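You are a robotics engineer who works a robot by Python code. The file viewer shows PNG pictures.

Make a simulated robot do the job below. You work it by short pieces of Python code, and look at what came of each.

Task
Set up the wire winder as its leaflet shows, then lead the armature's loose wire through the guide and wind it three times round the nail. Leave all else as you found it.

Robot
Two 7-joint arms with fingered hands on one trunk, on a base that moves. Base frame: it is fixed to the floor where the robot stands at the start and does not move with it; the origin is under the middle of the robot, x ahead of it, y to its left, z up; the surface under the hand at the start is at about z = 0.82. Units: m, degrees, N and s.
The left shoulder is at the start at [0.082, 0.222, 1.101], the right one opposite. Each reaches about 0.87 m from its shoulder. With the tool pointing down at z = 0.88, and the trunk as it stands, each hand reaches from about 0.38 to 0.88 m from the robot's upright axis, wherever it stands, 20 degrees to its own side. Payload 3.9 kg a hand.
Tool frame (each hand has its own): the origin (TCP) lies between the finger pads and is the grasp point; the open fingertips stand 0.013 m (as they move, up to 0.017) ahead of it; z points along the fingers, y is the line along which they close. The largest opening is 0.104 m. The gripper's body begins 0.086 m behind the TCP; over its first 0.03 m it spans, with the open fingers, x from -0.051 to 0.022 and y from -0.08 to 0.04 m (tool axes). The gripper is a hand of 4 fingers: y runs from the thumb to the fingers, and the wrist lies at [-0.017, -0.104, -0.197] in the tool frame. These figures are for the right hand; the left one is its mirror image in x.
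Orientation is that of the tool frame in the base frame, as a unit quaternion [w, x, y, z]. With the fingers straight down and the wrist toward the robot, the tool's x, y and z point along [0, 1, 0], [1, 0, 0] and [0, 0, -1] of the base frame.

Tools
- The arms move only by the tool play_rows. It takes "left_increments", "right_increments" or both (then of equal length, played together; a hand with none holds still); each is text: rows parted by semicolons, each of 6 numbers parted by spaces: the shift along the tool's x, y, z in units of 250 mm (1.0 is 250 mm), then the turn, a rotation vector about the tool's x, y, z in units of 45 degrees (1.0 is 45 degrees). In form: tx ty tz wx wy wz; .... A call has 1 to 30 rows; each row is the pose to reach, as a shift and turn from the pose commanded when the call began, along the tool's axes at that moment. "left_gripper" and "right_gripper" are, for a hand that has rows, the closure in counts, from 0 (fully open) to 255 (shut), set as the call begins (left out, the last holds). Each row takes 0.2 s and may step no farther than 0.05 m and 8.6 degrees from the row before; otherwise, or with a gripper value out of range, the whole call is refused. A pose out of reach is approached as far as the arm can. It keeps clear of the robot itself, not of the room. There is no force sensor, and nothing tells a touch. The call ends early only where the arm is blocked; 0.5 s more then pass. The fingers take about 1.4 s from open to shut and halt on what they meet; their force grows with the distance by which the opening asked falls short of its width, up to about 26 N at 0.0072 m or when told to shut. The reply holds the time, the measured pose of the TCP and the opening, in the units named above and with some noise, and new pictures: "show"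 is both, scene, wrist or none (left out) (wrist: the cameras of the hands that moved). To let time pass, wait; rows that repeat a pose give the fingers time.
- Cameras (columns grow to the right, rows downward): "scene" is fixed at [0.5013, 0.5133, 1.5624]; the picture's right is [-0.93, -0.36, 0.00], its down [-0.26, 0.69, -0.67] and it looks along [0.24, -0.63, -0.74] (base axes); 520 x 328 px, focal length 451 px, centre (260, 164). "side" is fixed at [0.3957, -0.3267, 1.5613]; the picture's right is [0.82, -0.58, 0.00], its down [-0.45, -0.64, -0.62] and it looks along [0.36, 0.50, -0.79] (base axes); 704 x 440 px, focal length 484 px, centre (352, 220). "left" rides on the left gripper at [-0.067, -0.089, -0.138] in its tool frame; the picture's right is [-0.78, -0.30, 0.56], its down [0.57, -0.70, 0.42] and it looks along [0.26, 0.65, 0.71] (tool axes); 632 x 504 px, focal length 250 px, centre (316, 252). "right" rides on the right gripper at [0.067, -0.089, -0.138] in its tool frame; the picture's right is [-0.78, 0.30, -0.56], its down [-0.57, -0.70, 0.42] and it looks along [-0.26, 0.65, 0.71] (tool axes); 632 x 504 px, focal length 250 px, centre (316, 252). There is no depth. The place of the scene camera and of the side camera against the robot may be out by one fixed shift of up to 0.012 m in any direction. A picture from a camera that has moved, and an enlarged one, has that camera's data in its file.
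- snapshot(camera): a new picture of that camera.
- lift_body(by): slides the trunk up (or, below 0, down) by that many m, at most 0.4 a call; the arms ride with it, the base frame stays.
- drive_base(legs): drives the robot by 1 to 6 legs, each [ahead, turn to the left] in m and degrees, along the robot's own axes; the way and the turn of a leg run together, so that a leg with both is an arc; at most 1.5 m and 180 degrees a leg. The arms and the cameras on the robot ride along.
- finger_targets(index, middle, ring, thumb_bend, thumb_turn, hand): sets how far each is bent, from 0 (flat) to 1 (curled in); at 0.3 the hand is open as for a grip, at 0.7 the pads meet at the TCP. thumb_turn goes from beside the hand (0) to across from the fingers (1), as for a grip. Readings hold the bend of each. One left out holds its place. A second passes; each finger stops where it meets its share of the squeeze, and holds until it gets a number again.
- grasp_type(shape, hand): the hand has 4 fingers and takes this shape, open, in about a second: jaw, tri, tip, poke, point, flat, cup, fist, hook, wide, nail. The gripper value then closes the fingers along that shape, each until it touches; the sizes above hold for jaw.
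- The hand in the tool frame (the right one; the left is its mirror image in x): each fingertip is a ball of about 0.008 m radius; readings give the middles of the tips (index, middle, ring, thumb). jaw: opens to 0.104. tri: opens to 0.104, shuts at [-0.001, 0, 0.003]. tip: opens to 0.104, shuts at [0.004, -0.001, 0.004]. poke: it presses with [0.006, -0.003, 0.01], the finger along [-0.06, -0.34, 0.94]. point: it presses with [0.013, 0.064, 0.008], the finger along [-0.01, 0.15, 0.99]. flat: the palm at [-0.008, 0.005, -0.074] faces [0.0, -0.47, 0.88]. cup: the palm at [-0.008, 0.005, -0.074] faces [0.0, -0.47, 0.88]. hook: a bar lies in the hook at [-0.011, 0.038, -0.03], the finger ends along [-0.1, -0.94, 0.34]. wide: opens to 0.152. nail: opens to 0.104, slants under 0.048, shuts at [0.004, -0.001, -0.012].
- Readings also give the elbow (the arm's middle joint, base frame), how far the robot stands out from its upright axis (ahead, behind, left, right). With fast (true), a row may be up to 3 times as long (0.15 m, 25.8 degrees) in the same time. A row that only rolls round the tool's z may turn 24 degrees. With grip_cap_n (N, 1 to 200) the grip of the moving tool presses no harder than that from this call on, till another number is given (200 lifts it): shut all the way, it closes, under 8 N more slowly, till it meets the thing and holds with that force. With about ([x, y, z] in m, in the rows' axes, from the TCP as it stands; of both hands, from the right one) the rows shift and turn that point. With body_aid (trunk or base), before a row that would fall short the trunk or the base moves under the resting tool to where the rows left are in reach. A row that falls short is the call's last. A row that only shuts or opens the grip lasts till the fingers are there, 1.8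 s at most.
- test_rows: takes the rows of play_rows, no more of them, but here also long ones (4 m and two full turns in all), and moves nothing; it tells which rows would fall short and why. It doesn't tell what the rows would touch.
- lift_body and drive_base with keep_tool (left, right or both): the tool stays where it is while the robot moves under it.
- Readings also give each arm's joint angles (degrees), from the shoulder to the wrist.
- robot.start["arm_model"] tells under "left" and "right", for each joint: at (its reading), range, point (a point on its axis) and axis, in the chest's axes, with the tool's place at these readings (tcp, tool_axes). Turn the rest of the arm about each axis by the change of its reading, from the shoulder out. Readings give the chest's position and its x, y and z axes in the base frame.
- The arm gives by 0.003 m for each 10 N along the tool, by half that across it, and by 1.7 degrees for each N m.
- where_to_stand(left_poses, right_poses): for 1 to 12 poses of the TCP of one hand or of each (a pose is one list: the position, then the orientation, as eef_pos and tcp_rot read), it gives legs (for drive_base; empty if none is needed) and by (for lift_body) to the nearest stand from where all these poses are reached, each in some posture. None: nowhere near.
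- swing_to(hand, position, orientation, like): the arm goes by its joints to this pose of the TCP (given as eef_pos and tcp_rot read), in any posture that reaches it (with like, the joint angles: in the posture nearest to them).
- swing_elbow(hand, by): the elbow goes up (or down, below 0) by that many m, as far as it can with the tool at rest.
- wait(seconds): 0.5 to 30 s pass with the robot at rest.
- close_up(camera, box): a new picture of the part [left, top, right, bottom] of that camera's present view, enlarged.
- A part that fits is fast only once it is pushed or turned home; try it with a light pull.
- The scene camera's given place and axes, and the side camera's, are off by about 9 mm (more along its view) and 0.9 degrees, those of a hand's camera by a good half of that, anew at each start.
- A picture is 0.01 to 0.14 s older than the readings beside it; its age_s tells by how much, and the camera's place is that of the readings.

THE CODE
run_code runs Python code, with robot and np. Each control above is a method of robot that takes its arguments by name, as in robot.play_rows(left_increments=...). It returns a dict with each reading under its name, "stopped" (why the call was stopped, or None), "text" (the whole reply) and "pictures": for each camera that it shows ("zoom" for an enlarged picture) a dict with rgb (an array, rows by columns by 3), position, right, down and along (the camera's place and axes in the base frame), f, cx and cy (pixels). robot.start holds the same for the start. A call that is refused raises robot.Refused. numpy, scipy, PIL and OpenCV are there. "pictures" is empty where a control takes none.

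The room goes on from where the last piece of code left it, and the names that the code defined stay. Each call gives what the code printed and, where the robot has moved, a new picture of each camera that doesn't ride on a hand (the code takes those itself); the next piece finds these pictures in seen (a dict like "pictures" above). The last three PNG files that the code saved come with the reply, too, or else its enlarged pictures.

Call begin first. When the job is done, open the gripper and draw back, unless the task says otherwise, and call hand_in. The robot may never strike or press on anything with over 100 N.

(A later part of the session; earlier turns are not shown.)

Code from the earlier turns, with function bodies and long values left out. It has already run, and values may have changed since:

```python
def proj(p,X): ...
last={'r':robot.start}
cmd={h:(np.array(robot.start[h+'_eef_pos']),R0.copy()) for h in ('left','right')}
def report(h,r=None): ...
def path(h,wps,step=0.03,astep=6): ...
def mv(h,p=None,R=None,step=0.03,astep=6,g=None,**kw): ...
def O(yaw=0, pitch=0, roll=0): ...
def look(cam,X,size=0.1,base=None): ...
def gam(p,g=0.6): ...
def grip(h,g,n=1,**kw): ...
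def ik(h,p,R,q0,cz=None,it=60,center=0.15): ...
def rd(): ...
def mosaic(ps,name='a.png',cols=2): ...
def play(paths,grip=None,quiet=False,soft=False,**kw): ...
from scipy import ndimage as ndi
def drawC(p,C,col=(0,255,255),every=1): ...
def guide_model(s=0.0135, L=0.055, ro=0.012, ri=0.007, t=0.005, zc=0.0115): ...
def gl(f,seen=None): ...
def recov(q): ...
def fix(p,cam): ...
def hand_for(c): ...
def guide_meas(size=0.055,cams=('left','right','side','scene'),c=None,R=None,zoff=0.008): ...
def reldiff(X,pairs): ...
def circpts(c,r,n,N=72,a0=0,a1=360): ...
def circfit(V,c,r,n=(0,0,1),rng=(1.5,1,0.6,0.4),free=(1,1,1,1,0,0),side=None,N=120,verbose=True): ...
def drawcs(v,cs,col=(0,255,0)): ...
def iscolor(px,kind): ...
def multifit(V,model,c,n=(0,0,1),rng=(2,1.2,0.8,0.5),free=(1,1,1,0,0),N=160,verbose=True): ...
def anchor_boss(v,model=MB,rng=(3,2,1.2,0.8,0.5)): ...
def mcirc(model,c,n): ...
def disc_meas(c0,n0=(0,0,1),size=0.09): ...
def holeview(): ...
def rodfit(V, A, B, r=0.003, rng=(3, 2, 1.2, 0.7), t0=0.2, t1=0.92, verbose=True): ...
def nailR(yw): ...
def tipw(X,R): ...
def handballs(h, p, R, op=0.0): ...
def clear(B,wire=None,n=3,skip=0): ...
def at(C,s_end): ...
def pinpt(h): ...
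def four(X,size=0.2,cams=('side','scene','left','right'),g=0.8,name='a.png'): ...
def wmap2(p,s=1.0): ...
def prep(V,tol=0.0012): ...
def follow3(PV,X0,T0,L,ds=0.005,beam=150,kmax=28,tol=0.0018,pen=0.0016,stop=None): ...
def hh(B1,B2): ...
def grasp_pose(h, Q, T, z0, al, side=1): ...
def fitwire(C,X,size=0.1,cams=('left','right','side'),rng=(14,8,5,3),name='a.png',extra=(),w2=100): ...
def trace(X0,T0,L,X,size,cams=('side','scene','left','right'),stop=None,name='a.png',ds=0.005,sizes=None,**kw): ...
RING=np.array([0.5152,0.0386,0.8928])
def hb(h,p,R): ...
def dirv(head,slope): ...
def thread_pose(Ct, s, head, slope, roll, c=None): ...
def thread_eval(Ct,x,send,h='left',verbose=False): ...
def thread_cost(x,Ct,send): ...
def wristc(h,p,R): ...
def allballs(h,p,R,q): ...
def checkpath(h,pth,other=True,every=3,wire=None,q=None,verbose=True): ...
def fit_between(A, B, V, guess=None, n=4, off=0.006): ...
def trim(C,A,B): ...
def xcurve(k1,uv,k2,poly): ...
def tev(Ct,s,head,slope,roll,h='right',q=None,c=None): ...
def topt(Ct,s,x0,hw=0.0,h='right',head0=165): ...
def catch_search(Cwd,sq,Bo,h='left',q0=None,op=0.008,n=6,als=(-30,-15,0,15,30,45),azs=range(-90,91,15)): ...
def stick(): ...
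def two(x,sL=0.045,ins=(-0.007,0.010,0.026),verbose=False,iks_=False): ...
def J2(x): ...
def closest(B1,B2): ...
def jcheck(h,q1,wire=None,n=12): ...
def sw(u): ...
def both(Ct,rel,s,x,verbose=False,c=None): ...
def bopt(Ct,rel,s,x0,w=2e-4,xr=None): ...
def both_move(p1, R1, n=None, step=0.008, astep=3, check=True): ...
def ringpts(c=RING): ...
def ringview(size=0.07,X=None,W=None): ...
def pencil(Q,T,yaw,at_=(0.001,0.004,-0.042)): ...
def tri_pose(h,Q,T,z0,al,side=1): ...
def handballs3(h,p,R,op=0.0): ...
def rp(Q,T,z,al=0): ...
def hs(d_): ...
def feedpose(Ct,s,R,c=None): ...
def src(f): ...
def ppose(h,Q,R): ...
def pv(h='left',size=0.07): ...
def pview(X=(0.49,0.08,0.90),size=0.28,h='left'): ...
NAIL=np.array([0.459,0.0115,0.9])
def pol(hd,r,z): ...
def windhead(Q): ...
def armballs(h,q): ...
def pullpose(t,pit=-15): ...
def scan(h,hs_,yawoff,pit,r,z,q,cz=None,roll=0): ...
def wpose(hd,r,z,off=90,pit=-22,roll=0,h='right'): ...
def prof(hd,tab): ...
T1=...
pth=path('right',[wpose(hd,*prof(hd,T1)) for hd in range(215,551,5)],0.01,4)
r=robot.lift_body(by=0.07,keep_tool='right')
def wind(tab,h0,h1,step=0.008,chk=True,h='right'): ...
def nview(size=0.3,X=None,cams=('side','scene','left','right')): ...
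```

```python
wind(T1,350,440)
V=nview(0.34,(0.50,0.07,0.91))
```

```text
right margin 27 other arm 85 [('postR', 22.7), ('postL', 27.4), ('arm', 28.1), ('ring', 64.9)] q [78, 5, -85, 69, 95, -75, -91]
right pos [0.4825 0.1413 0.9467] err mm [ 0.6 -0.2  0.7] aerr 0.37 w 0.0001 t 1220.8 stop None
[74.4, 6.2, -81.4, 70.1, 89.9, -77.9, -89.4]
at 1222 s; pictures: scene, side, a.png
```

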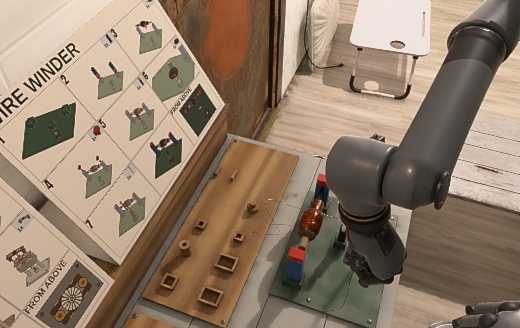

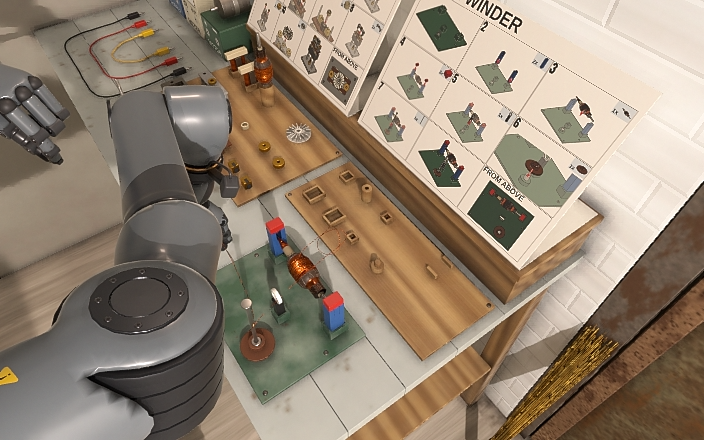

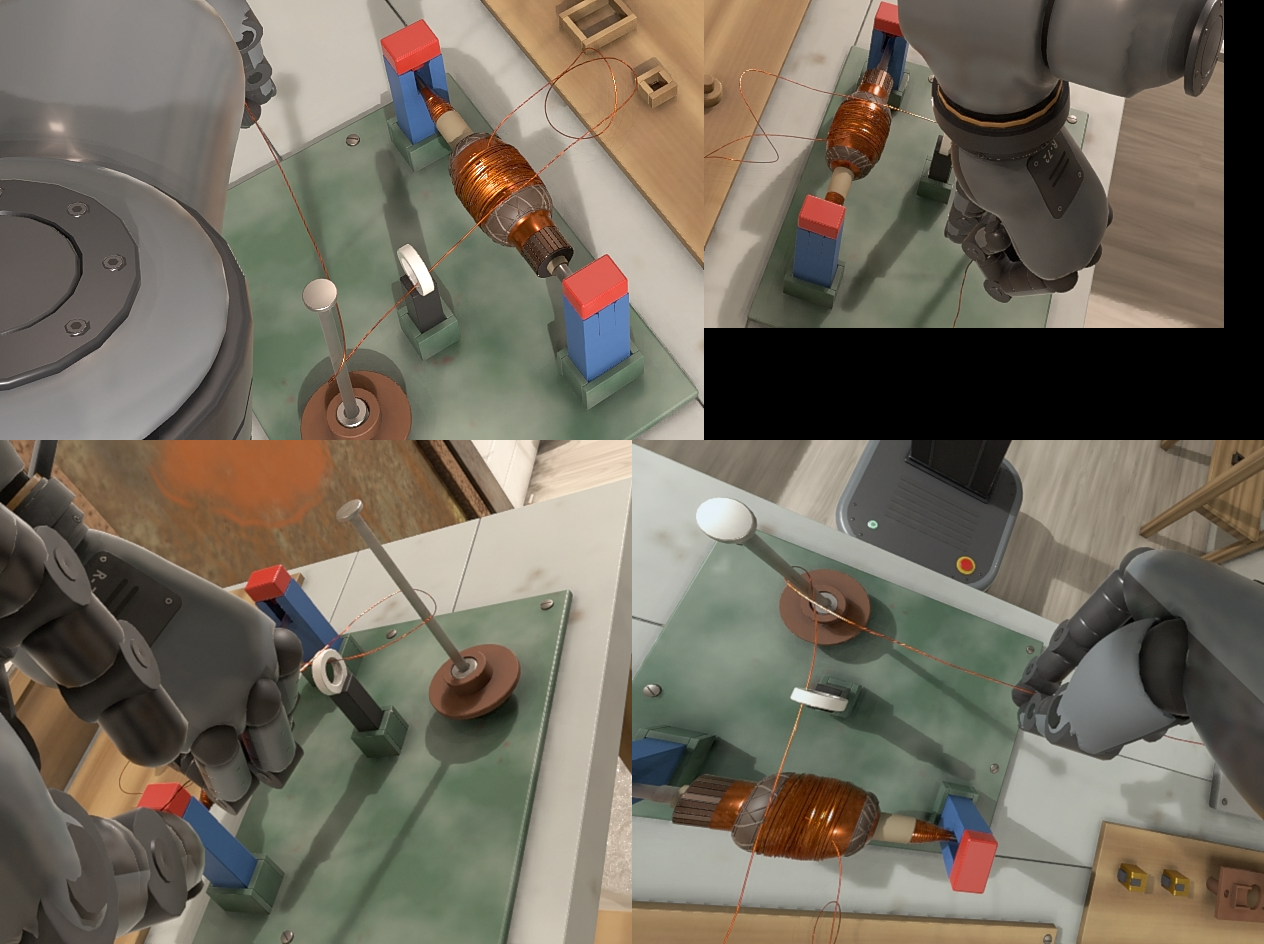

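```python
wind(T1,440,550)
V=nview(0.26,(0.44,0.02,0.91))
```

```text
right margin 21 other arm 32 [('postL', 66.8), ('head', 76.3), ('nail', 82.6), ('arm', 85.3)] q [85, 32, -110, 123, 77, -71, -145]
right pos [ 0.3516 -0.008   0.921 ] err mm [ 0.9 -0.4  1. ] aerr 0.41 w 0.0001 t 1233.7 stop None
[77.1, 34.8, -104.6, 123.3, 72.5, -77.7, -146.7]
at 1235 s; pictures: scene, side, a.png
```

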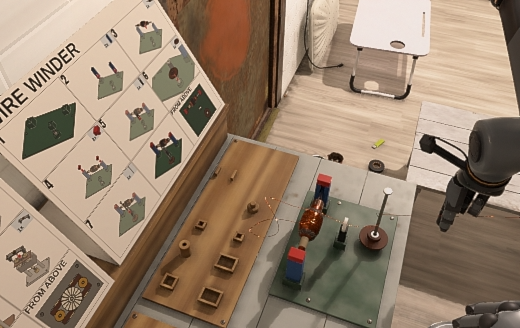

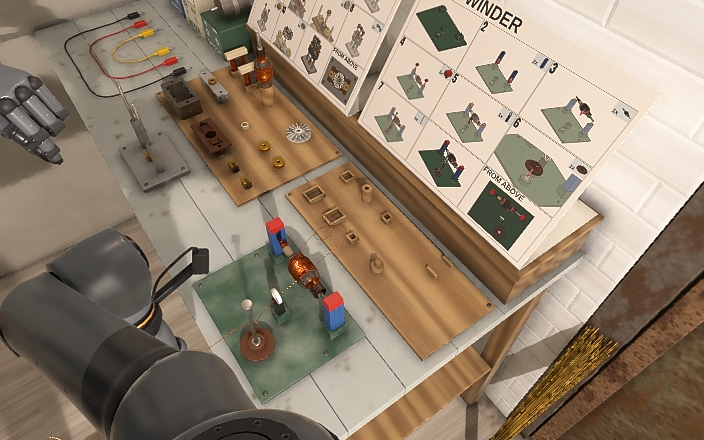

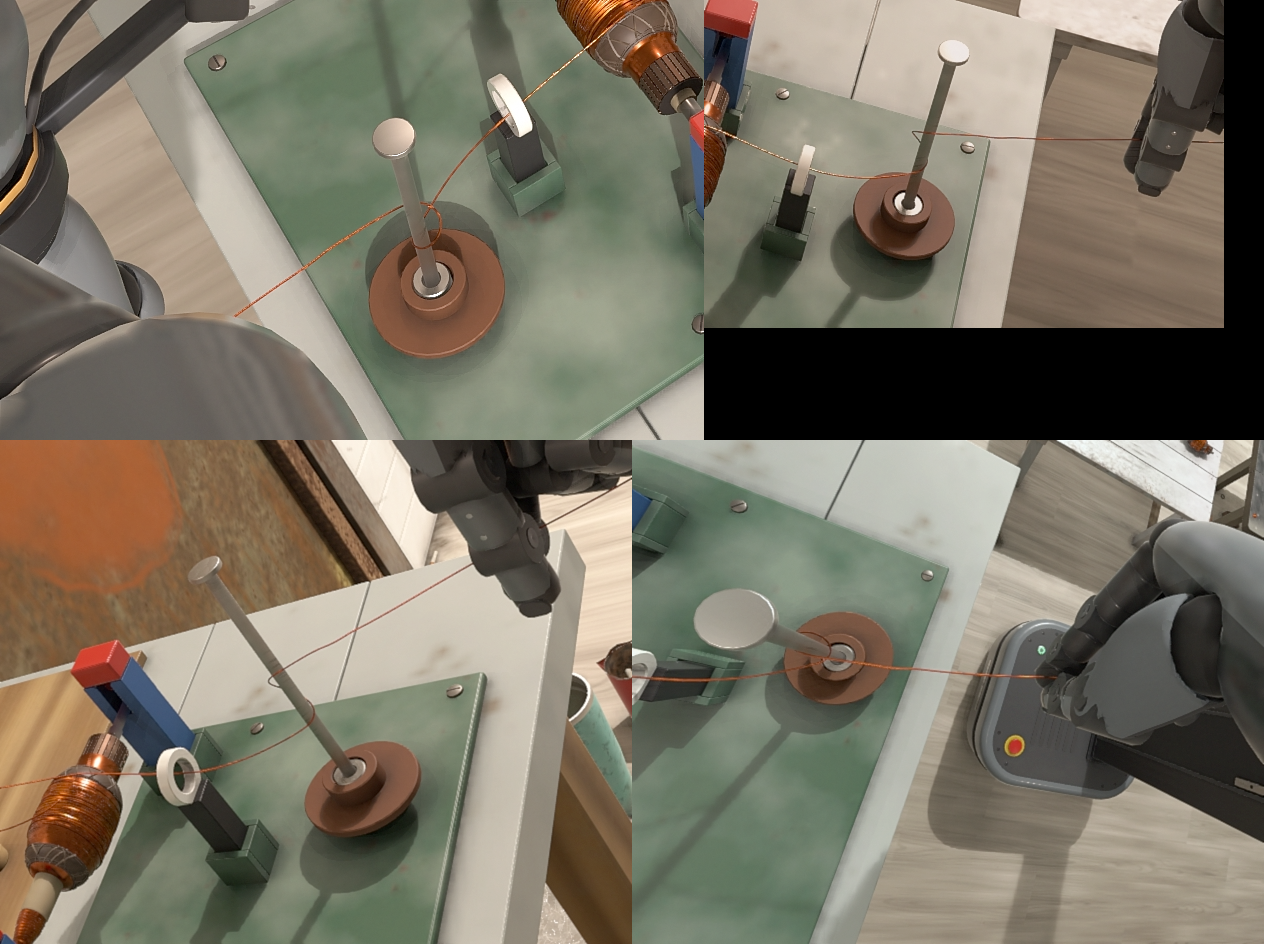

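```python
T1b=[(400,0.14,0.945,90,-22),(440,0.125,0.925,87,-22),(470,0.12,0.905,80,-22),(500,0.12,0.905,75,-22),(530,0.115,0.91,70,-22),(550,0.11,0.92,65,-22)]
wind(T1b,550,490)
X=np.array([0.44,0.05,0.91]); V0=[gam(look('right',X,0.2),0.8),gam(look('left',X,0.2),0.8)]
wind(T1b,490,450)
X=np.array([0.46,0.06,0.91]); V=V0+[gam(look('right',X,0.2),0.8),gam(look('side',X,0.2),0.8)]; mosaic(V,'a.png',2)
```

```text
right margin 21 other arm 35 [('plate', 73.1), ('table', 73.7), ('head', 76.1), ('nail', 82.6)] q [76, 13, -96, 95, 87, -74, -111]
right pos [0.3844 0.1028 0.9049] err mm [ 2.5 -0.6 -0.1] aerr 0.35 w 0.0001 t 1242.0 stop None
[71.3, 14.2, -92.4, 95.3, 83.3, -78.5, -110.7]
right margin 29 other arm 35 [('plate', 64.9), ('table', 71.5), ('head', 76.7), ('postL', 83.2)] q [75, 6, -88, 73, 92, -74, -96]
right pos [0.4594 0.1355 0.9175] err mm [ 0.4  0.7 -0.8] aerr 0.28 w 0.0001 t 1246.6 stop None
[71.1, 6.3, -83.9, 72.9, 87.2, -77.6, -95.5]
at 1247 s; pictures: scene, side, a.png
```

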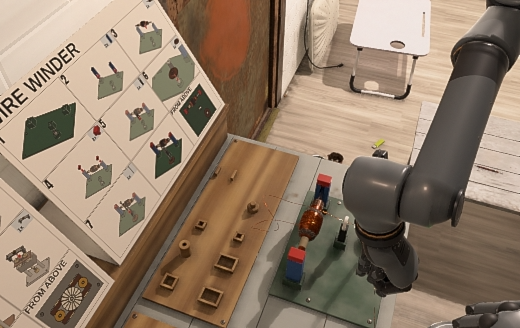

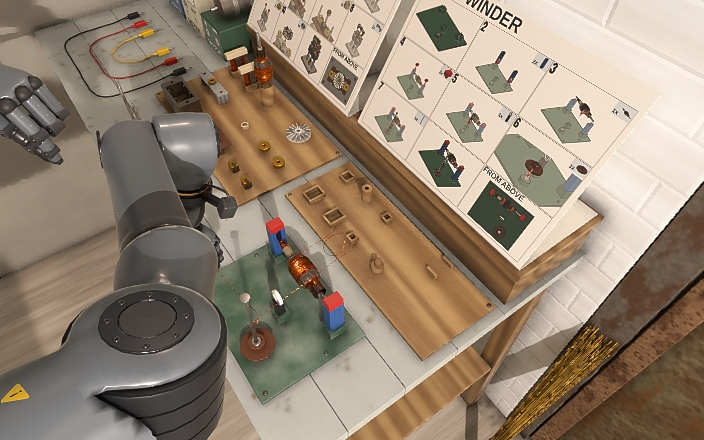

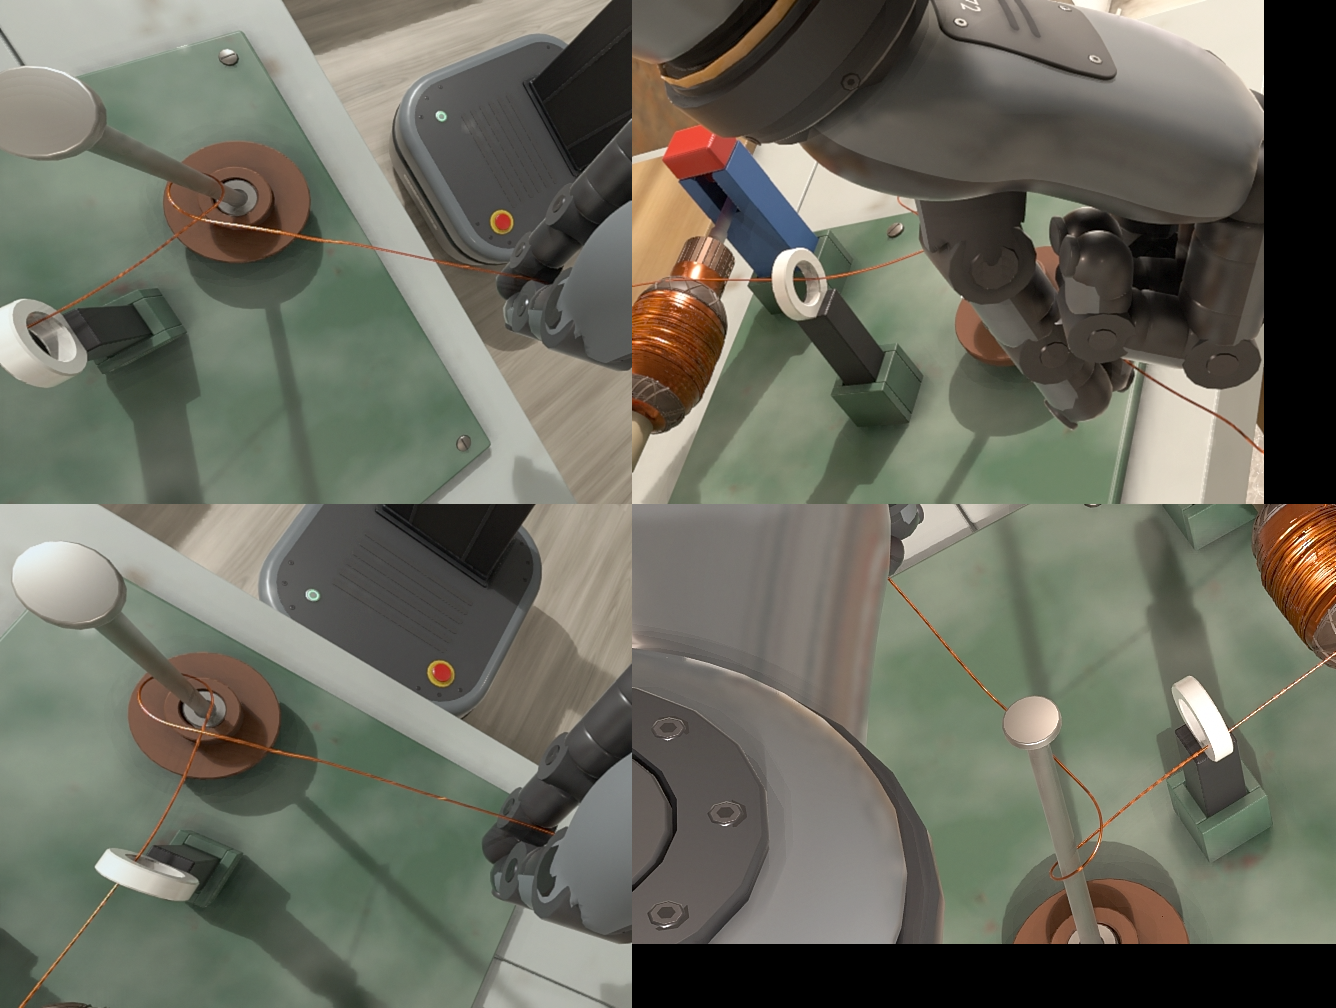

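```python
grip('right',140)
p,R=cmd['right']; mv('right',p+[0,0,0.07],R,step=0.008)
Ct,q=trace(RING+[0,0,-0.004],[-0.9,-0.4,-0.1],0.44,np.array([0.47,0.10,0.89]),0.36)
print(len(Ct)); print(np.c_[Ct[1::4],q[::4]].round(3))
```

```text
right pos [0.4582 0.1343 0.9878] err mm [-0.8 -0.5 -0.5] aerr 0.13 w 0.0455 t 1252.5 stop None
89
[[0.511 0.037 0.89  0.079]
 [0.493 0.033 0.899 3.059]
 [0.475 0.03  0.905 3.139]
 [0.459 0.024 0.895 2.374]
 [0.453 0.019 0.877 2.851]
 [0.448 0.014 0.858 2.345]
 [0.447 0.011 0.839 2.538]
 [0.456 0.011 0.822 2.52 ]
 [0.474 0.017 0.82  2.305]
 [0.472 0.019 0.839 2.872]
 [0.462 0.018 0.856 2.206]
 [0.455 0.019 0.875 2.486]
 [0.46  0.024 0.893 2.795]
 [0.474 0.029 0.905 2.642]
 [0.493 0.033 0.902 2.383]
 [0.513 0.033 0.897 1.817]
 [0.533 0.032 0.898 2.724]
 [0.552 0.03  0.899 2.544]
 [0.566 0.025 0.887 3.008]
 [0.579 0.02  0.872 2.871]
 [0.588 0.021 0.855 2.532]
 [0.595 0.028 0.837 2.538]]
at 1253 s; pictures: scene, side, a.png
```

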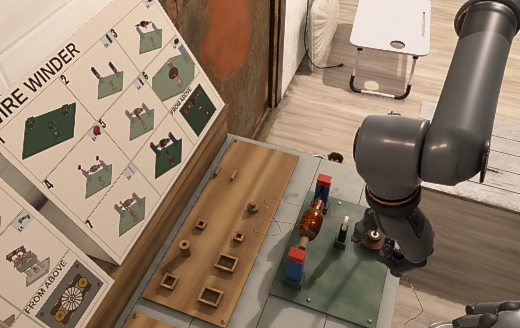

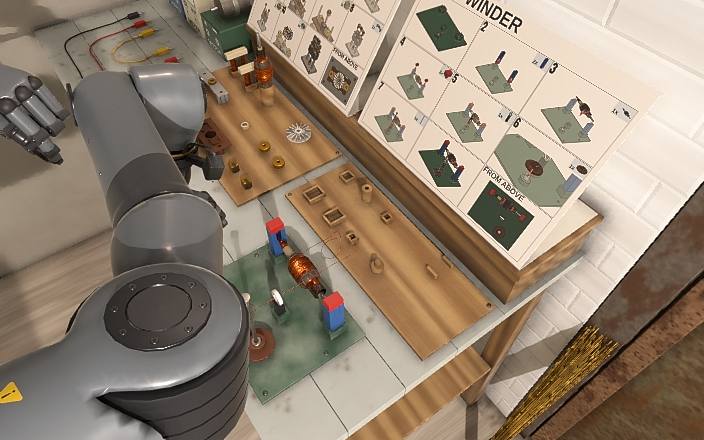

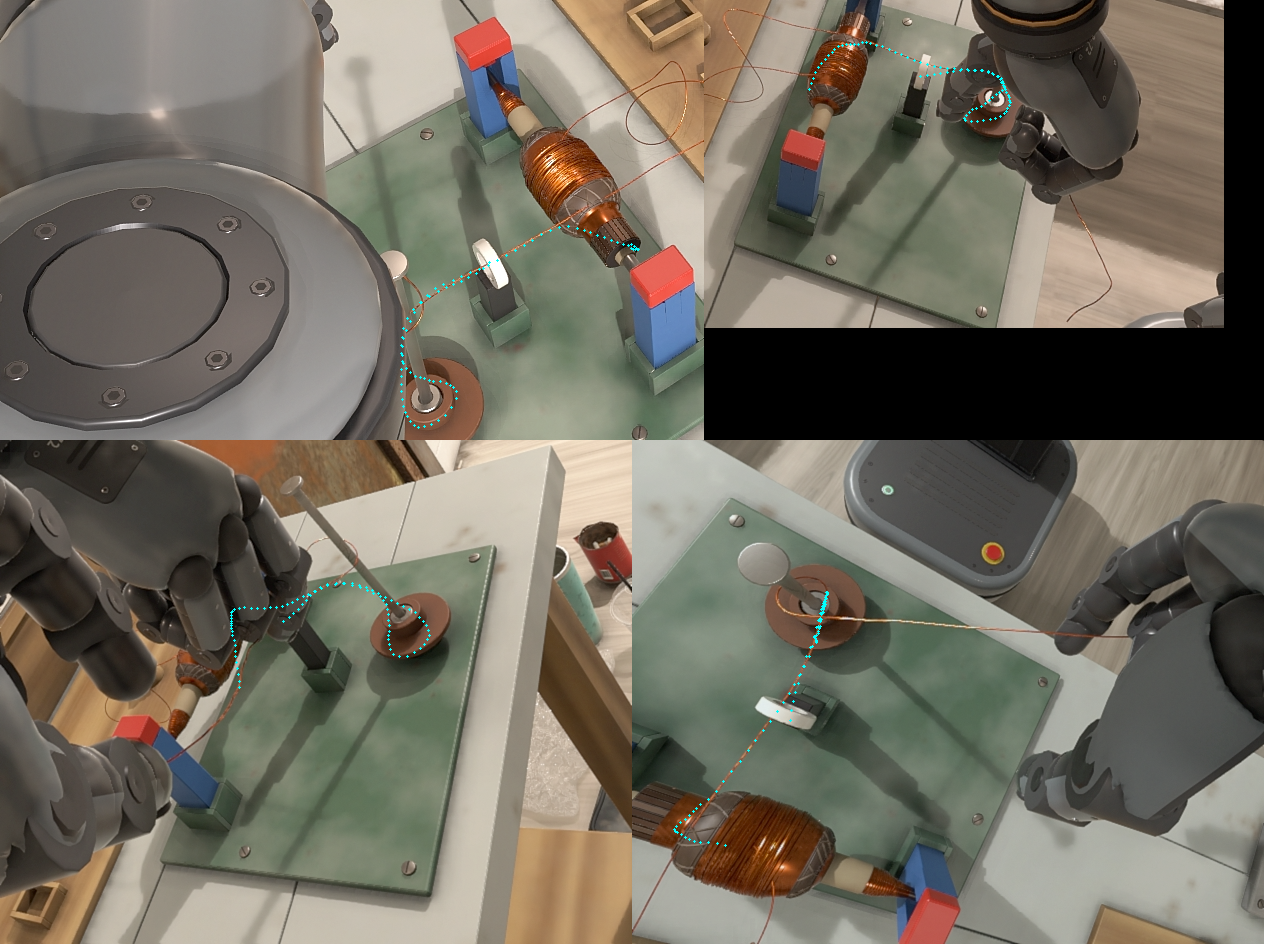

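```python
pth=path('right',[wpose(455,0.125,0.90,87,-15),wpose(475,0.125,0.885,85,-5)],0.008,3); checkpath('right',pth)
play({'right':pth},grip={'right':110})
X=np.array([0.44,0.08,0.90]); V=four(X,0.28)
```

```text
right margin 19 other arm 61 [('plate', 46.6), ('table', 53.0), ('head', 70.6), ('nail', 79.5)] q [73, -4, -90, 57, 103, -89, -127]
right pos [0.4072 0.1238 0.884 ] err mm [ 1. -1. -1.] aerr 0.34 w 0.0589 t 1256.7 stop None
at 1257 s; pictures: scene, side, a.png
```

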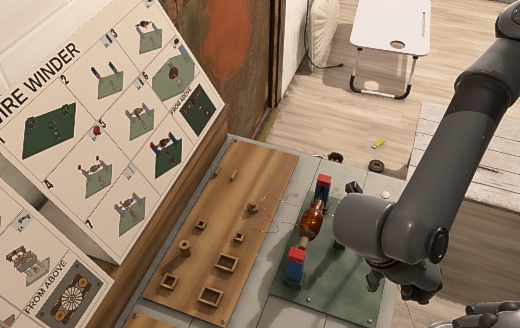

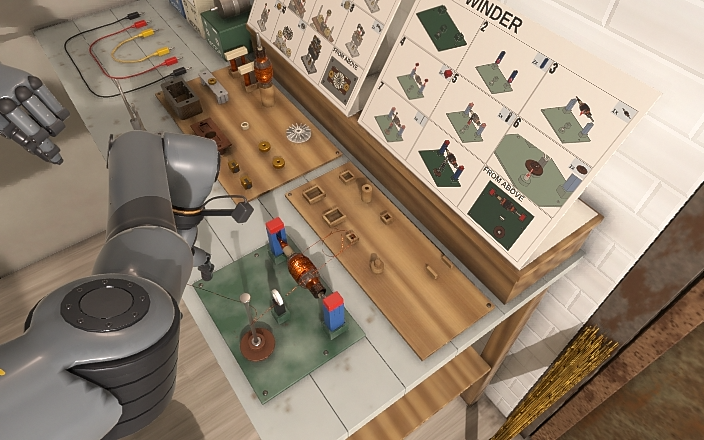

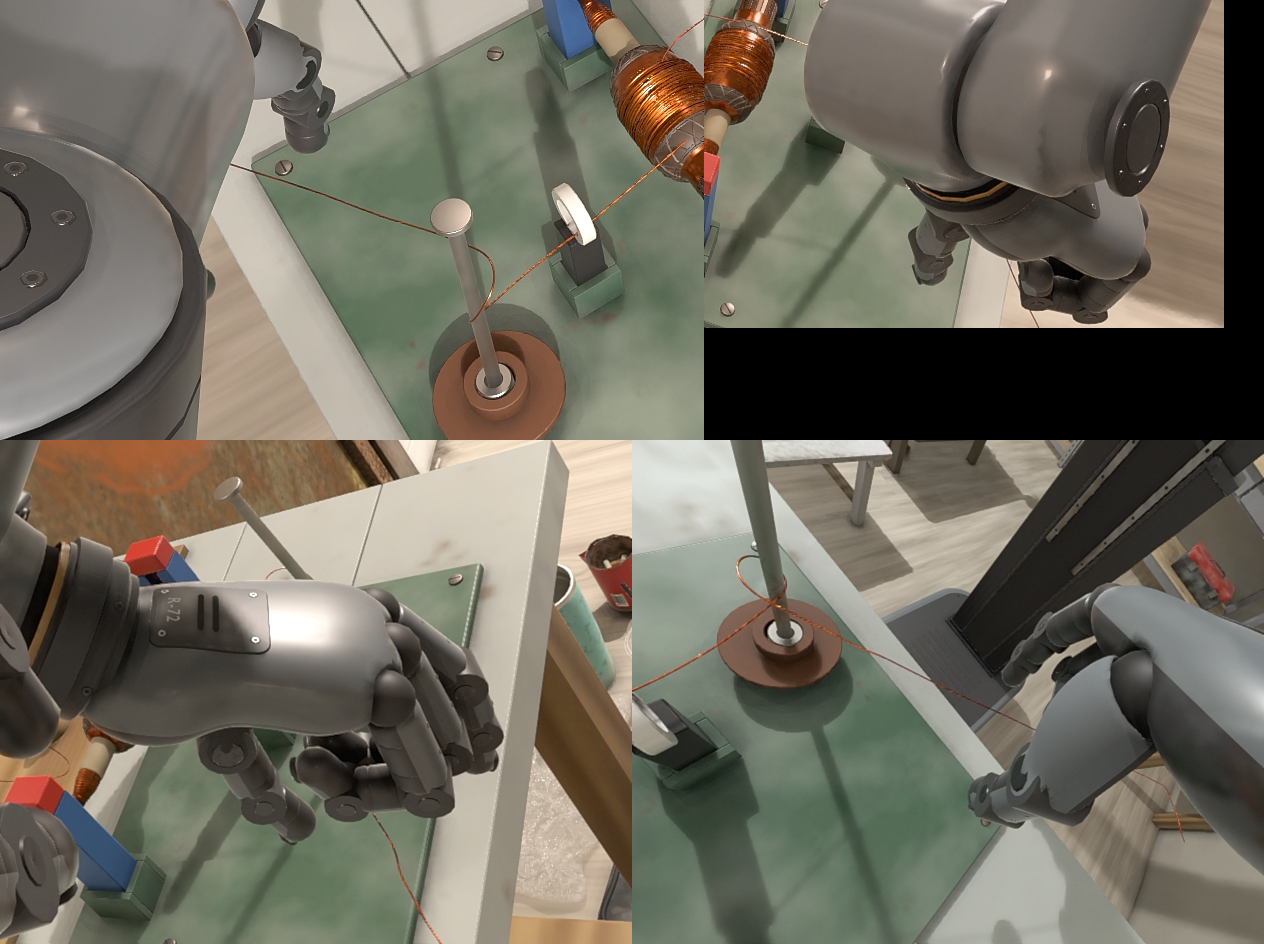

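```python
p,R=cmd['right']; mv('right',p+[0,0,0.10],R,step=0.01)
def tailtrace(hd,L=0.25,r0=0.035,size=0.34,zs=np.arange(0.86,0.96,0.002),span=35,cams=('side','scene','left','right')):
    X=pol(hd,0.10,0.9); V=[look(k,X,size) for k in cams]; PV=prep(V); best=[]
    cand=[(a,z,s) for a in np.arange(hd-span,hd+span+1,5) for z in zs[::4] for s in (-20,5)]
    return V,PV
X=pol(118,0.11,0.89); V=four(X,0.34)
```

```text
right pos [0.4061 0.1245 0.985 ] err mm [-0.1 -0.3  0. ] aerr 0.19 w 0.0589 t 1259.0 stop None
at 1259 s; pictures: scene, side, a.png
```

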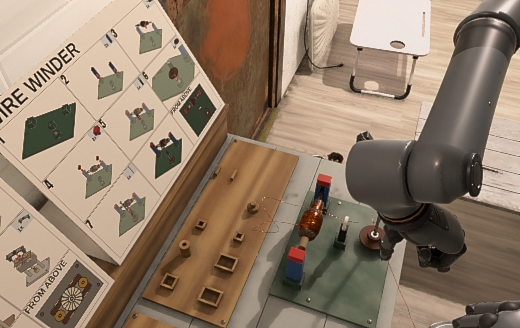

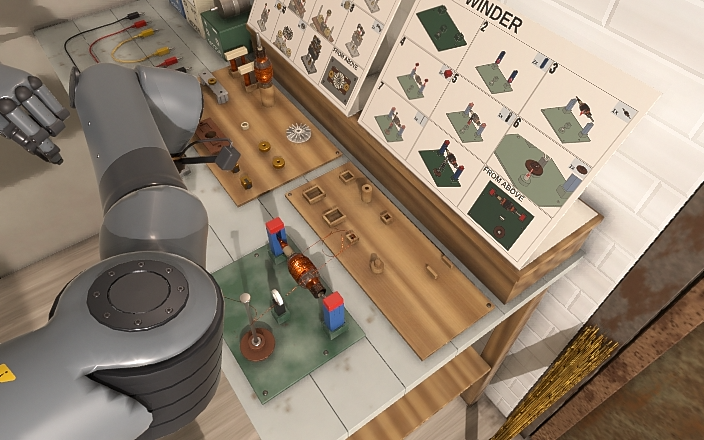

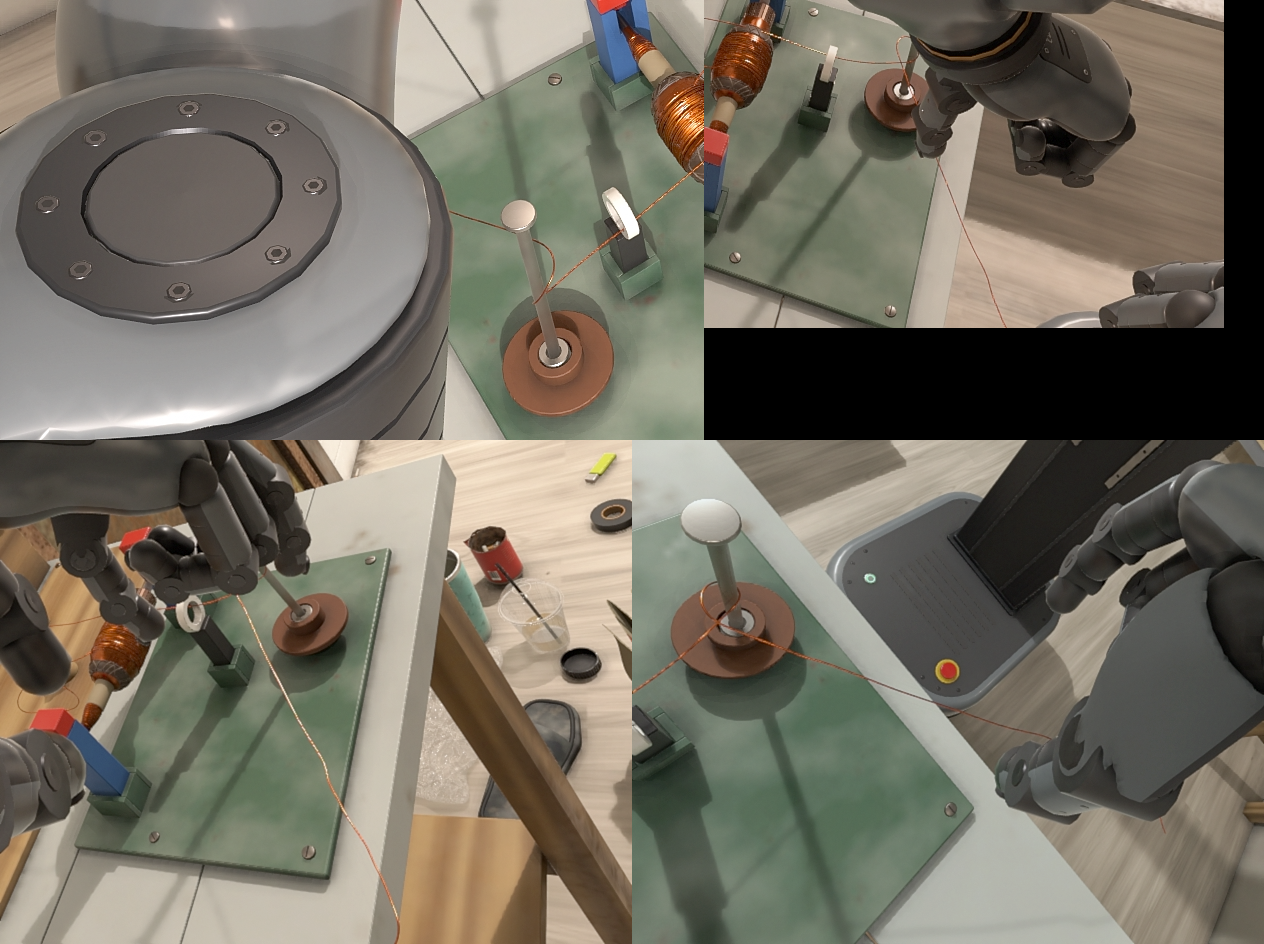

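```python
def findtail(hd,span=45,L=0.2,size=0.34,cams=('side','scene','left','right'),zr=(0.85,0.98),r0=0.045,name='a.png'):
    V=[look(k,pol(hd,0.09,0.91),size) for k in cams]; PV=prep(V)
    A,Z=np.meshgrid(np.radians(np.arange(hd-span,hd+span,1.5)),np.arange(*zr,0.0015)); A=A.ravel(); Z=Z.ravel()
    maps=[(v,np.exp(-0.5*(ndi.distance_transform_edt(~((s>0.45)&(m>=ndi.maximum_filter(m,3)*0.7)))/2.5)**2),a) for v,m,s,a in PV]
    best=np.zeros(len(A)); bd=np.zeros((len(A),3)); X0=np.c_[NAIL[0]+r0*np.cos(A),NAIL[1]+r0*np.sin(A),Z]
    for da in (-5,5,15,25):
        for sl in (-30,-20,-10,0,10,20,30):
            D=np.c_[np.cos(A+np.radians(da))*np.cos(np.radians(sl)),np.sin(A+np.radians(da))*np.cos(np.radians(sl)),np.full(len(A),np.sin(np.radians(sl)))]
            sc=[]
            for v,mp,a in maps:
                t=0
                for s_ in (-0.012,-0.006,0,0.006,0.012,0.018):
                    U=proj(v,X0+s_*D); H_,W_=mp.shape; ins=(U[:,0]>0)&(U[:,0]<W_)&(U[:,1]>0)&(U[:,1]<H_)
                    t=t+np.where(ins,mp[np.clip(U[:,1].astype(int),0,H_-1),np.clip(U[:,0].astype(int),0,W_-1)],0)
                sc.append(t/6)
            sc=np.sort(sc,0)[::-1]; t=sc[0]*0.6+sc[1]*1.2+sc[2:].sum(0)*0.8
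            k=t>best; best[k]=t[k]; bd[k]=D[k]
    res=[]; used=[]
    for i in np.argsort(-best):
        if any(np.linalg.norm(X0[i]-u)<0.008 for u in used): continue
        used.append(X0[i]); C,q=follow3(PV,X0[i],bd[i],L,beam=60,kmax=15); d=np.hypot(*(C[-1,:2]-NAIL[:2]))
        res.append((q.mean()*min(1,d/(r0+0.75*L)),C))
        if len(used)>=5: break
    res.sort(key=lambda t:-t[0]); C=res[0][1]; print('scores',[round(t[0],2) for t in res])
    if name: mosaic([drawC(gam(v,0.8),C,every=2) for v in V],name,2)
    d=C[:,:2]-NAIL[:2]; print(np.c_[np.hypot(*d.T),np.degrees(np.arctan2(d[:,1],d[:,0]))%360,C][::5].round(3))
    return C
p,R=cmd['right']
pth=path('right',[(p+[0,0,0.03],O(200,-15,0)),(pol(118,0.12,1.02),O(150,-20,0)),(pol(118,0.12,1.02),O(90,-20,0)),(pol(118,0.12,1.01),O(32,-20,0))],0.015,6); checkpath('right',pth)
play({'right':pth}); print(last['r']['right_joint angles'])
Ct=findtail(115)
```

```text
right margin 22 other arm 57 [('head', 98.0), ('nail', 106.2), ('ring', 145.1), ('postL', 151.3)] q [81, 28, -92, 113, 59, -69, 77]
right pos [0.403  0.1179 1.0096] err mm [ 0.3  0.4 -0.4] aerr 0.34 w 0.0589 t 1266.0 stop None
[63.2, 25.0, -78.7, 112.2, 49.2, -82.5, 68.2]
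scores [np.float64(2.94), np.float64(2.89), np.float64(2.87), np.float64(1.64), np.float64(1.45)]
[[  0.045  95.5     0.455   0.056   0.917]
 [  0.068 104.582   0.442   0.077   0.913]
 [  0.092 108.616   0.43    0.098   0.908]
 [  0.116 111.469   0.417   0.119   0.905]
 [  0.14  113.774   0.402   0.14    0.903]
 [  0.165 115.413   0.388   0.16    0.9  ]
 [  0.189 116.046   0.376   0.182   0.898]
 [  0.21  116.979   0.364   0.199   0.885]
 [  0.219 115.897   0.363   0.208   0.862]]
at 1266 s; pictures: scene, side, a.png
```

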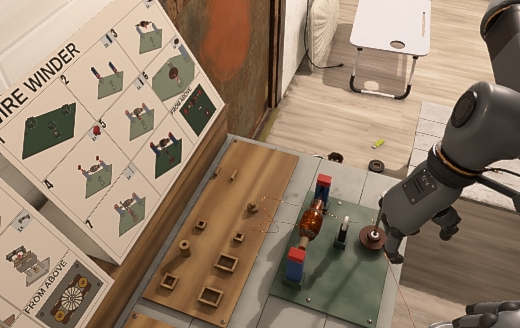

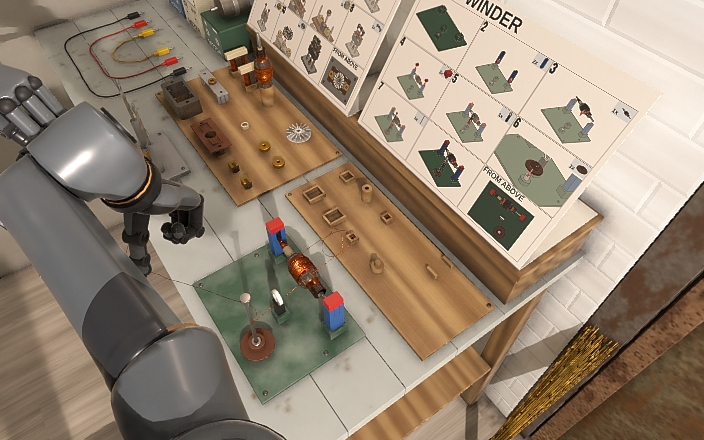

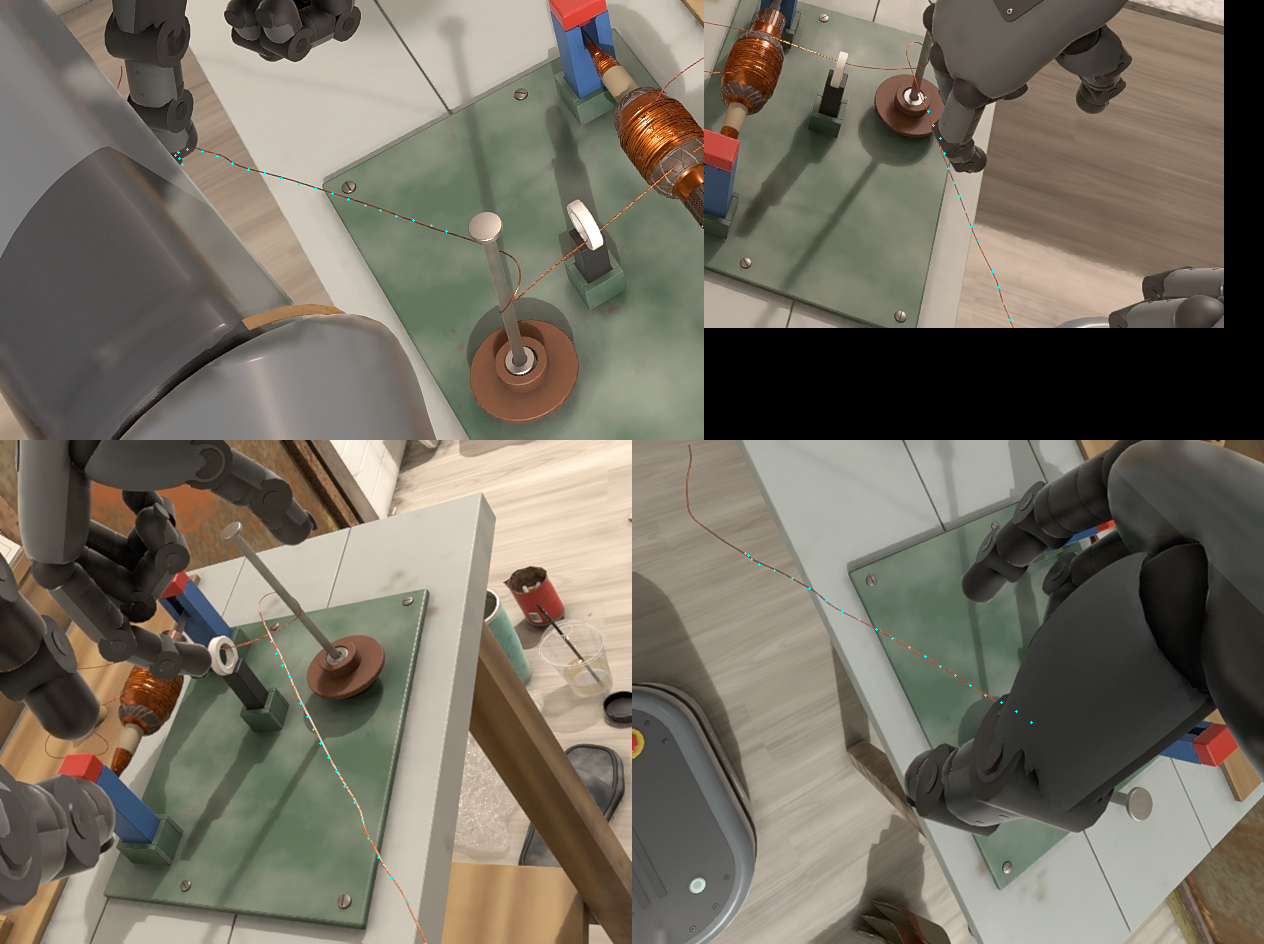

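```python
T2=[(111,0.116,0.888,-80,-12),(140,0.115,0.882,-85,-15),(200,0.11,0.878,-90,-18),(260,0.11,0.88,-90,-18),(295,0.11,0.895,-95,-18),(320,0.11,0.925,-105,-18)]
p0=wpose(111,*prof(111,T2))
pth=path('right',[(p0[0]+[0,0,0.06],p0[1]),p0],0.008,4); checkpath('right',pth); print(clear(handballs('right',*pth[-1],op=0.03),Ct,3))
play({'right':pth})
a0=pv('right',0.12)
grip('right',255,grip_cap_n=5)
pth=path('right',[wpose(hd,*prof(hd,T2)) for hd in range(115,321,5)],0.01,4); checkpath('right',pth)
X=cmd['right'][0]
V=[a0,pv('right',0.12),gam(look('left',X,0.2),0.8),gam(look('scene',X,0.2),0.8)]; mosaic(V,'a.png',2)
```

```text
right margin 32 other arm 79 [('plate', 47.4), ('table', 55.3), ('A_head', 56.9), ('head', 58.8)] q [56, 22, -93, 100, 29, -64, 74]
[('wire', 10.1), ('plate', 41.1), ('table', 49.1)]
right pos [0.418  0.1203 0.887 ] err mm [ 0.6  0.5 -1. ] aerr 0.23 w 0.0589 t 1269.7 stop None
right margin 22 other arm 89 [('postR', 10.9), ('arm', 40.2), ('plate', 45.7), ('table', 46.3)] q [78, 30, -96, 82, 97, -80, -150]
at 1273 s; pictures: scene, side, a.png
```

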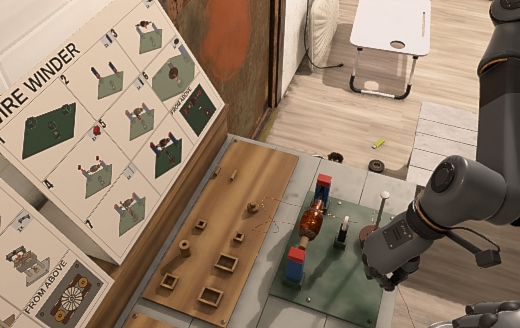

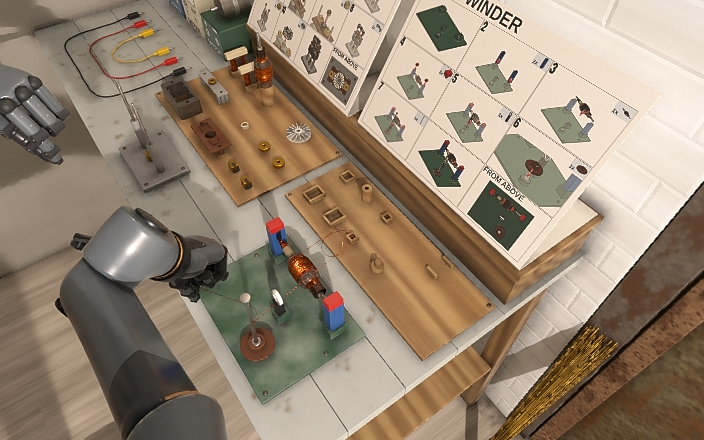

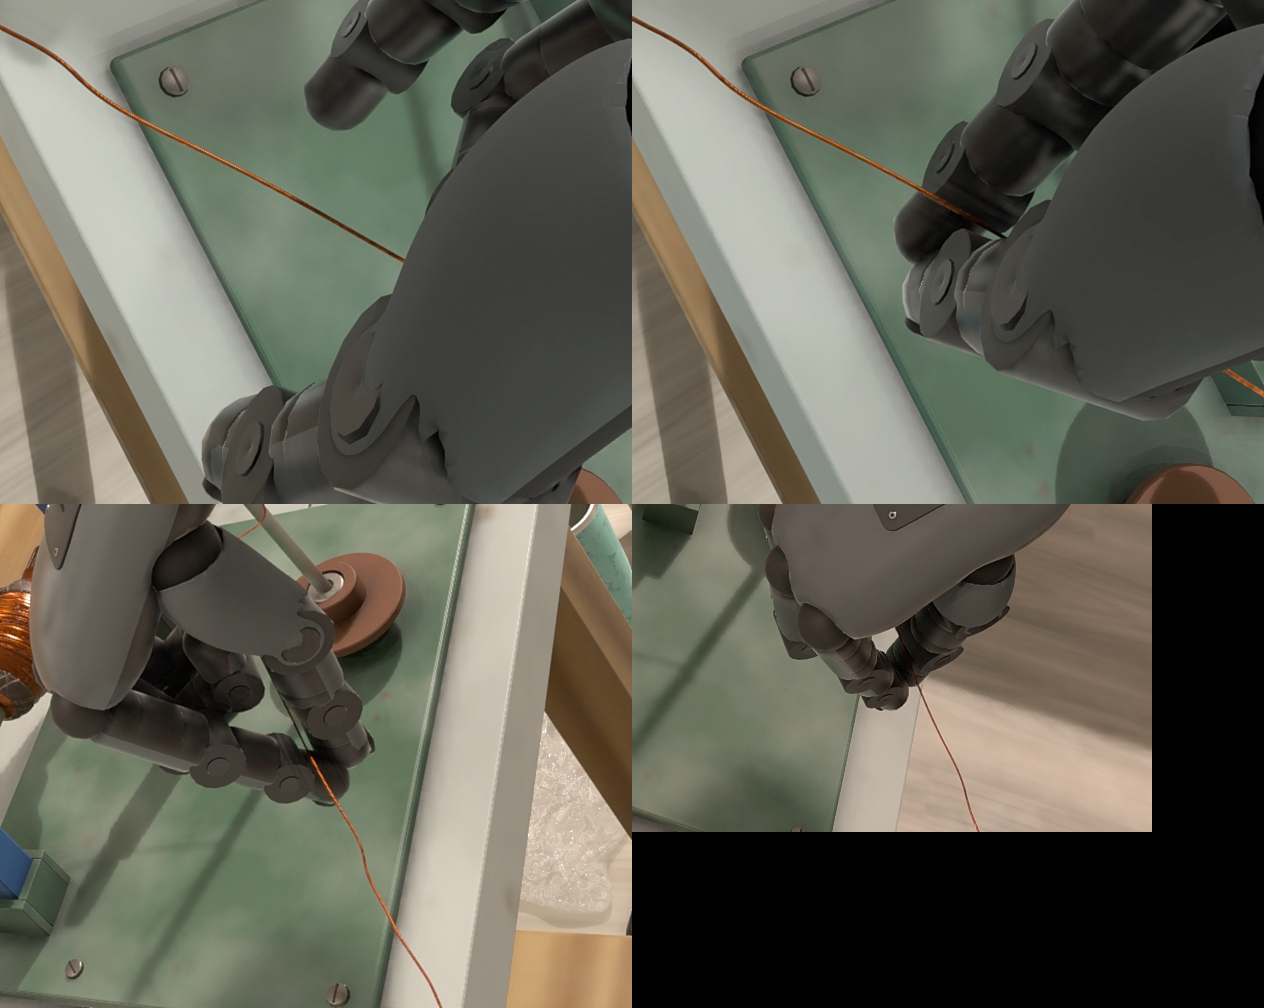

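```python
wind(T2,111,230)
V=nview(0.24,(0.445,-0.01,0.905))
```

```text
right margin 25 other arm 84 [('plate', 47.4), ('head', 48.1), ('table', 49.2), ('A_head', 50.2)] q [72, 47, -104, 114, 86, -49, -63]
right pos [ 0.3895 -0.0738  0.8814] err mm [ 1.2 -1.   2.4] aerr 0.23 w 0.0001 t 1283.6 stop None
[84.4, 43.8, -116.5, 114.8, 92.8, -37.7, -61.7]
at 1284 s; pictures: scene, side, a.png
```

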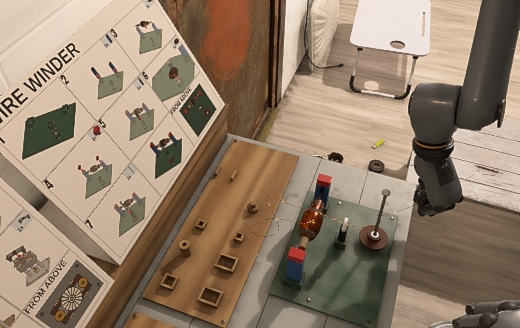

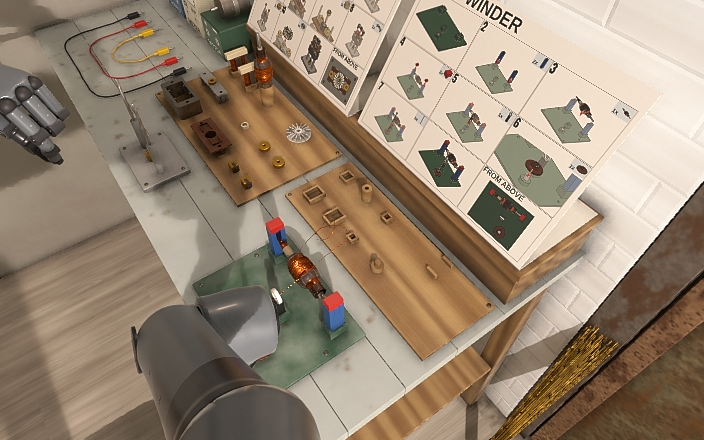

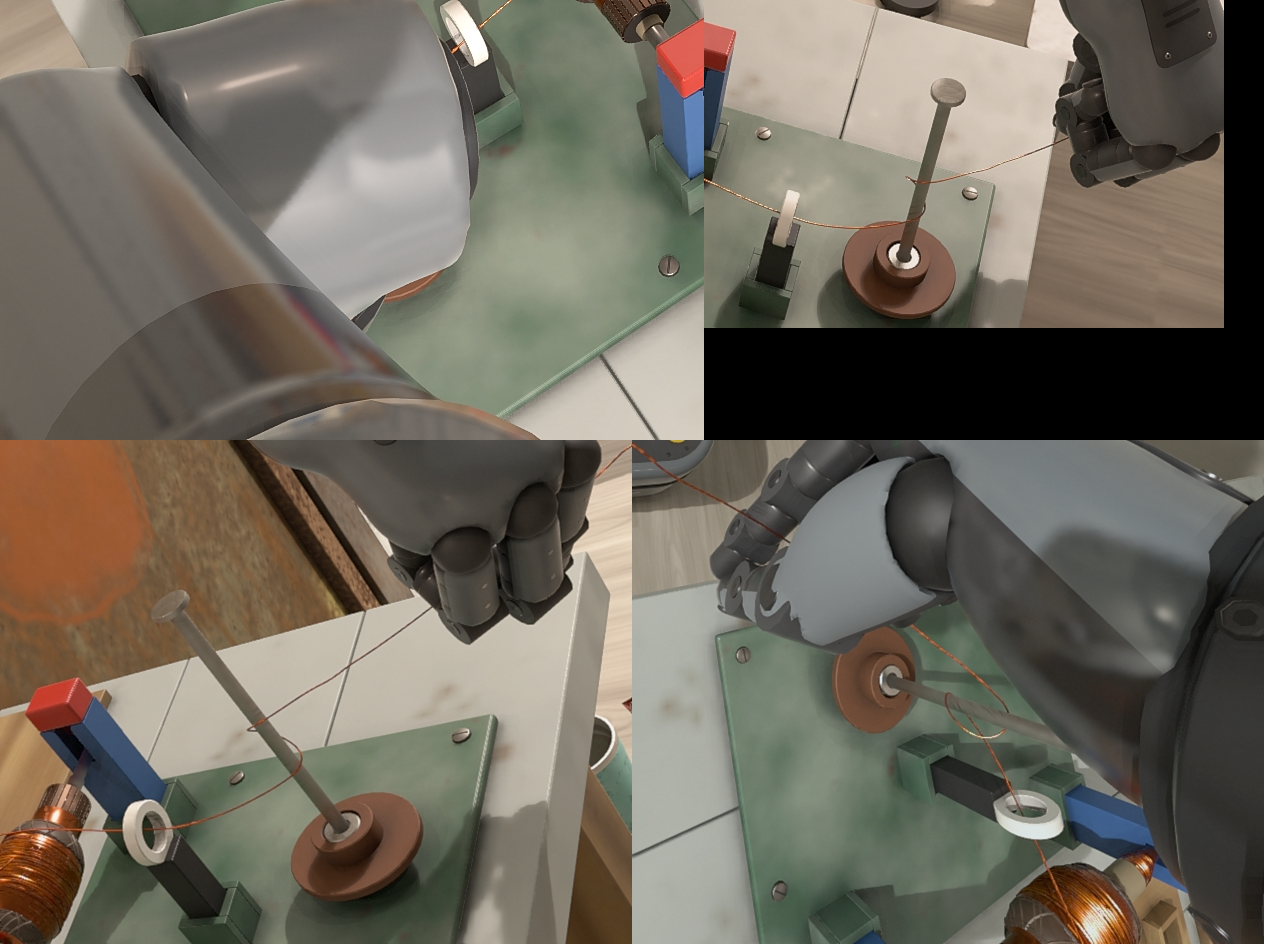

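```python
T2=[(111,0.116,0.888,-80,-12),(140,0.115,0.882,-85,-15),(200,0.11,0.878,-90,-18),(260,0.11,0.88,-90,-18),(295,0.11,0.895,-95,-18),(315,0.11,0.92,-103,-18)]
wind(T2,230,315)
V=nview(0.24,(0.48,-0.01,0.905))
```

```text
right margin 25 other arm 250 [('postR', 19.2), ('plate', 45.4), ('arm', 45.7), ('table', 46.3)] q [79, 31, -98, 84, 98, -78, -147]
right pos [ 0.5368 -0.0656  0.9196] err mm [ 0.   0.7 -0.4] aerr 0.34 w 0.0001 t 1291.3 stop None
[85.2, 31.1, -105.3, 84.4, 105.4, -72.6, -147.6]
at 1291 s; pictures: scene, side, a.png
```

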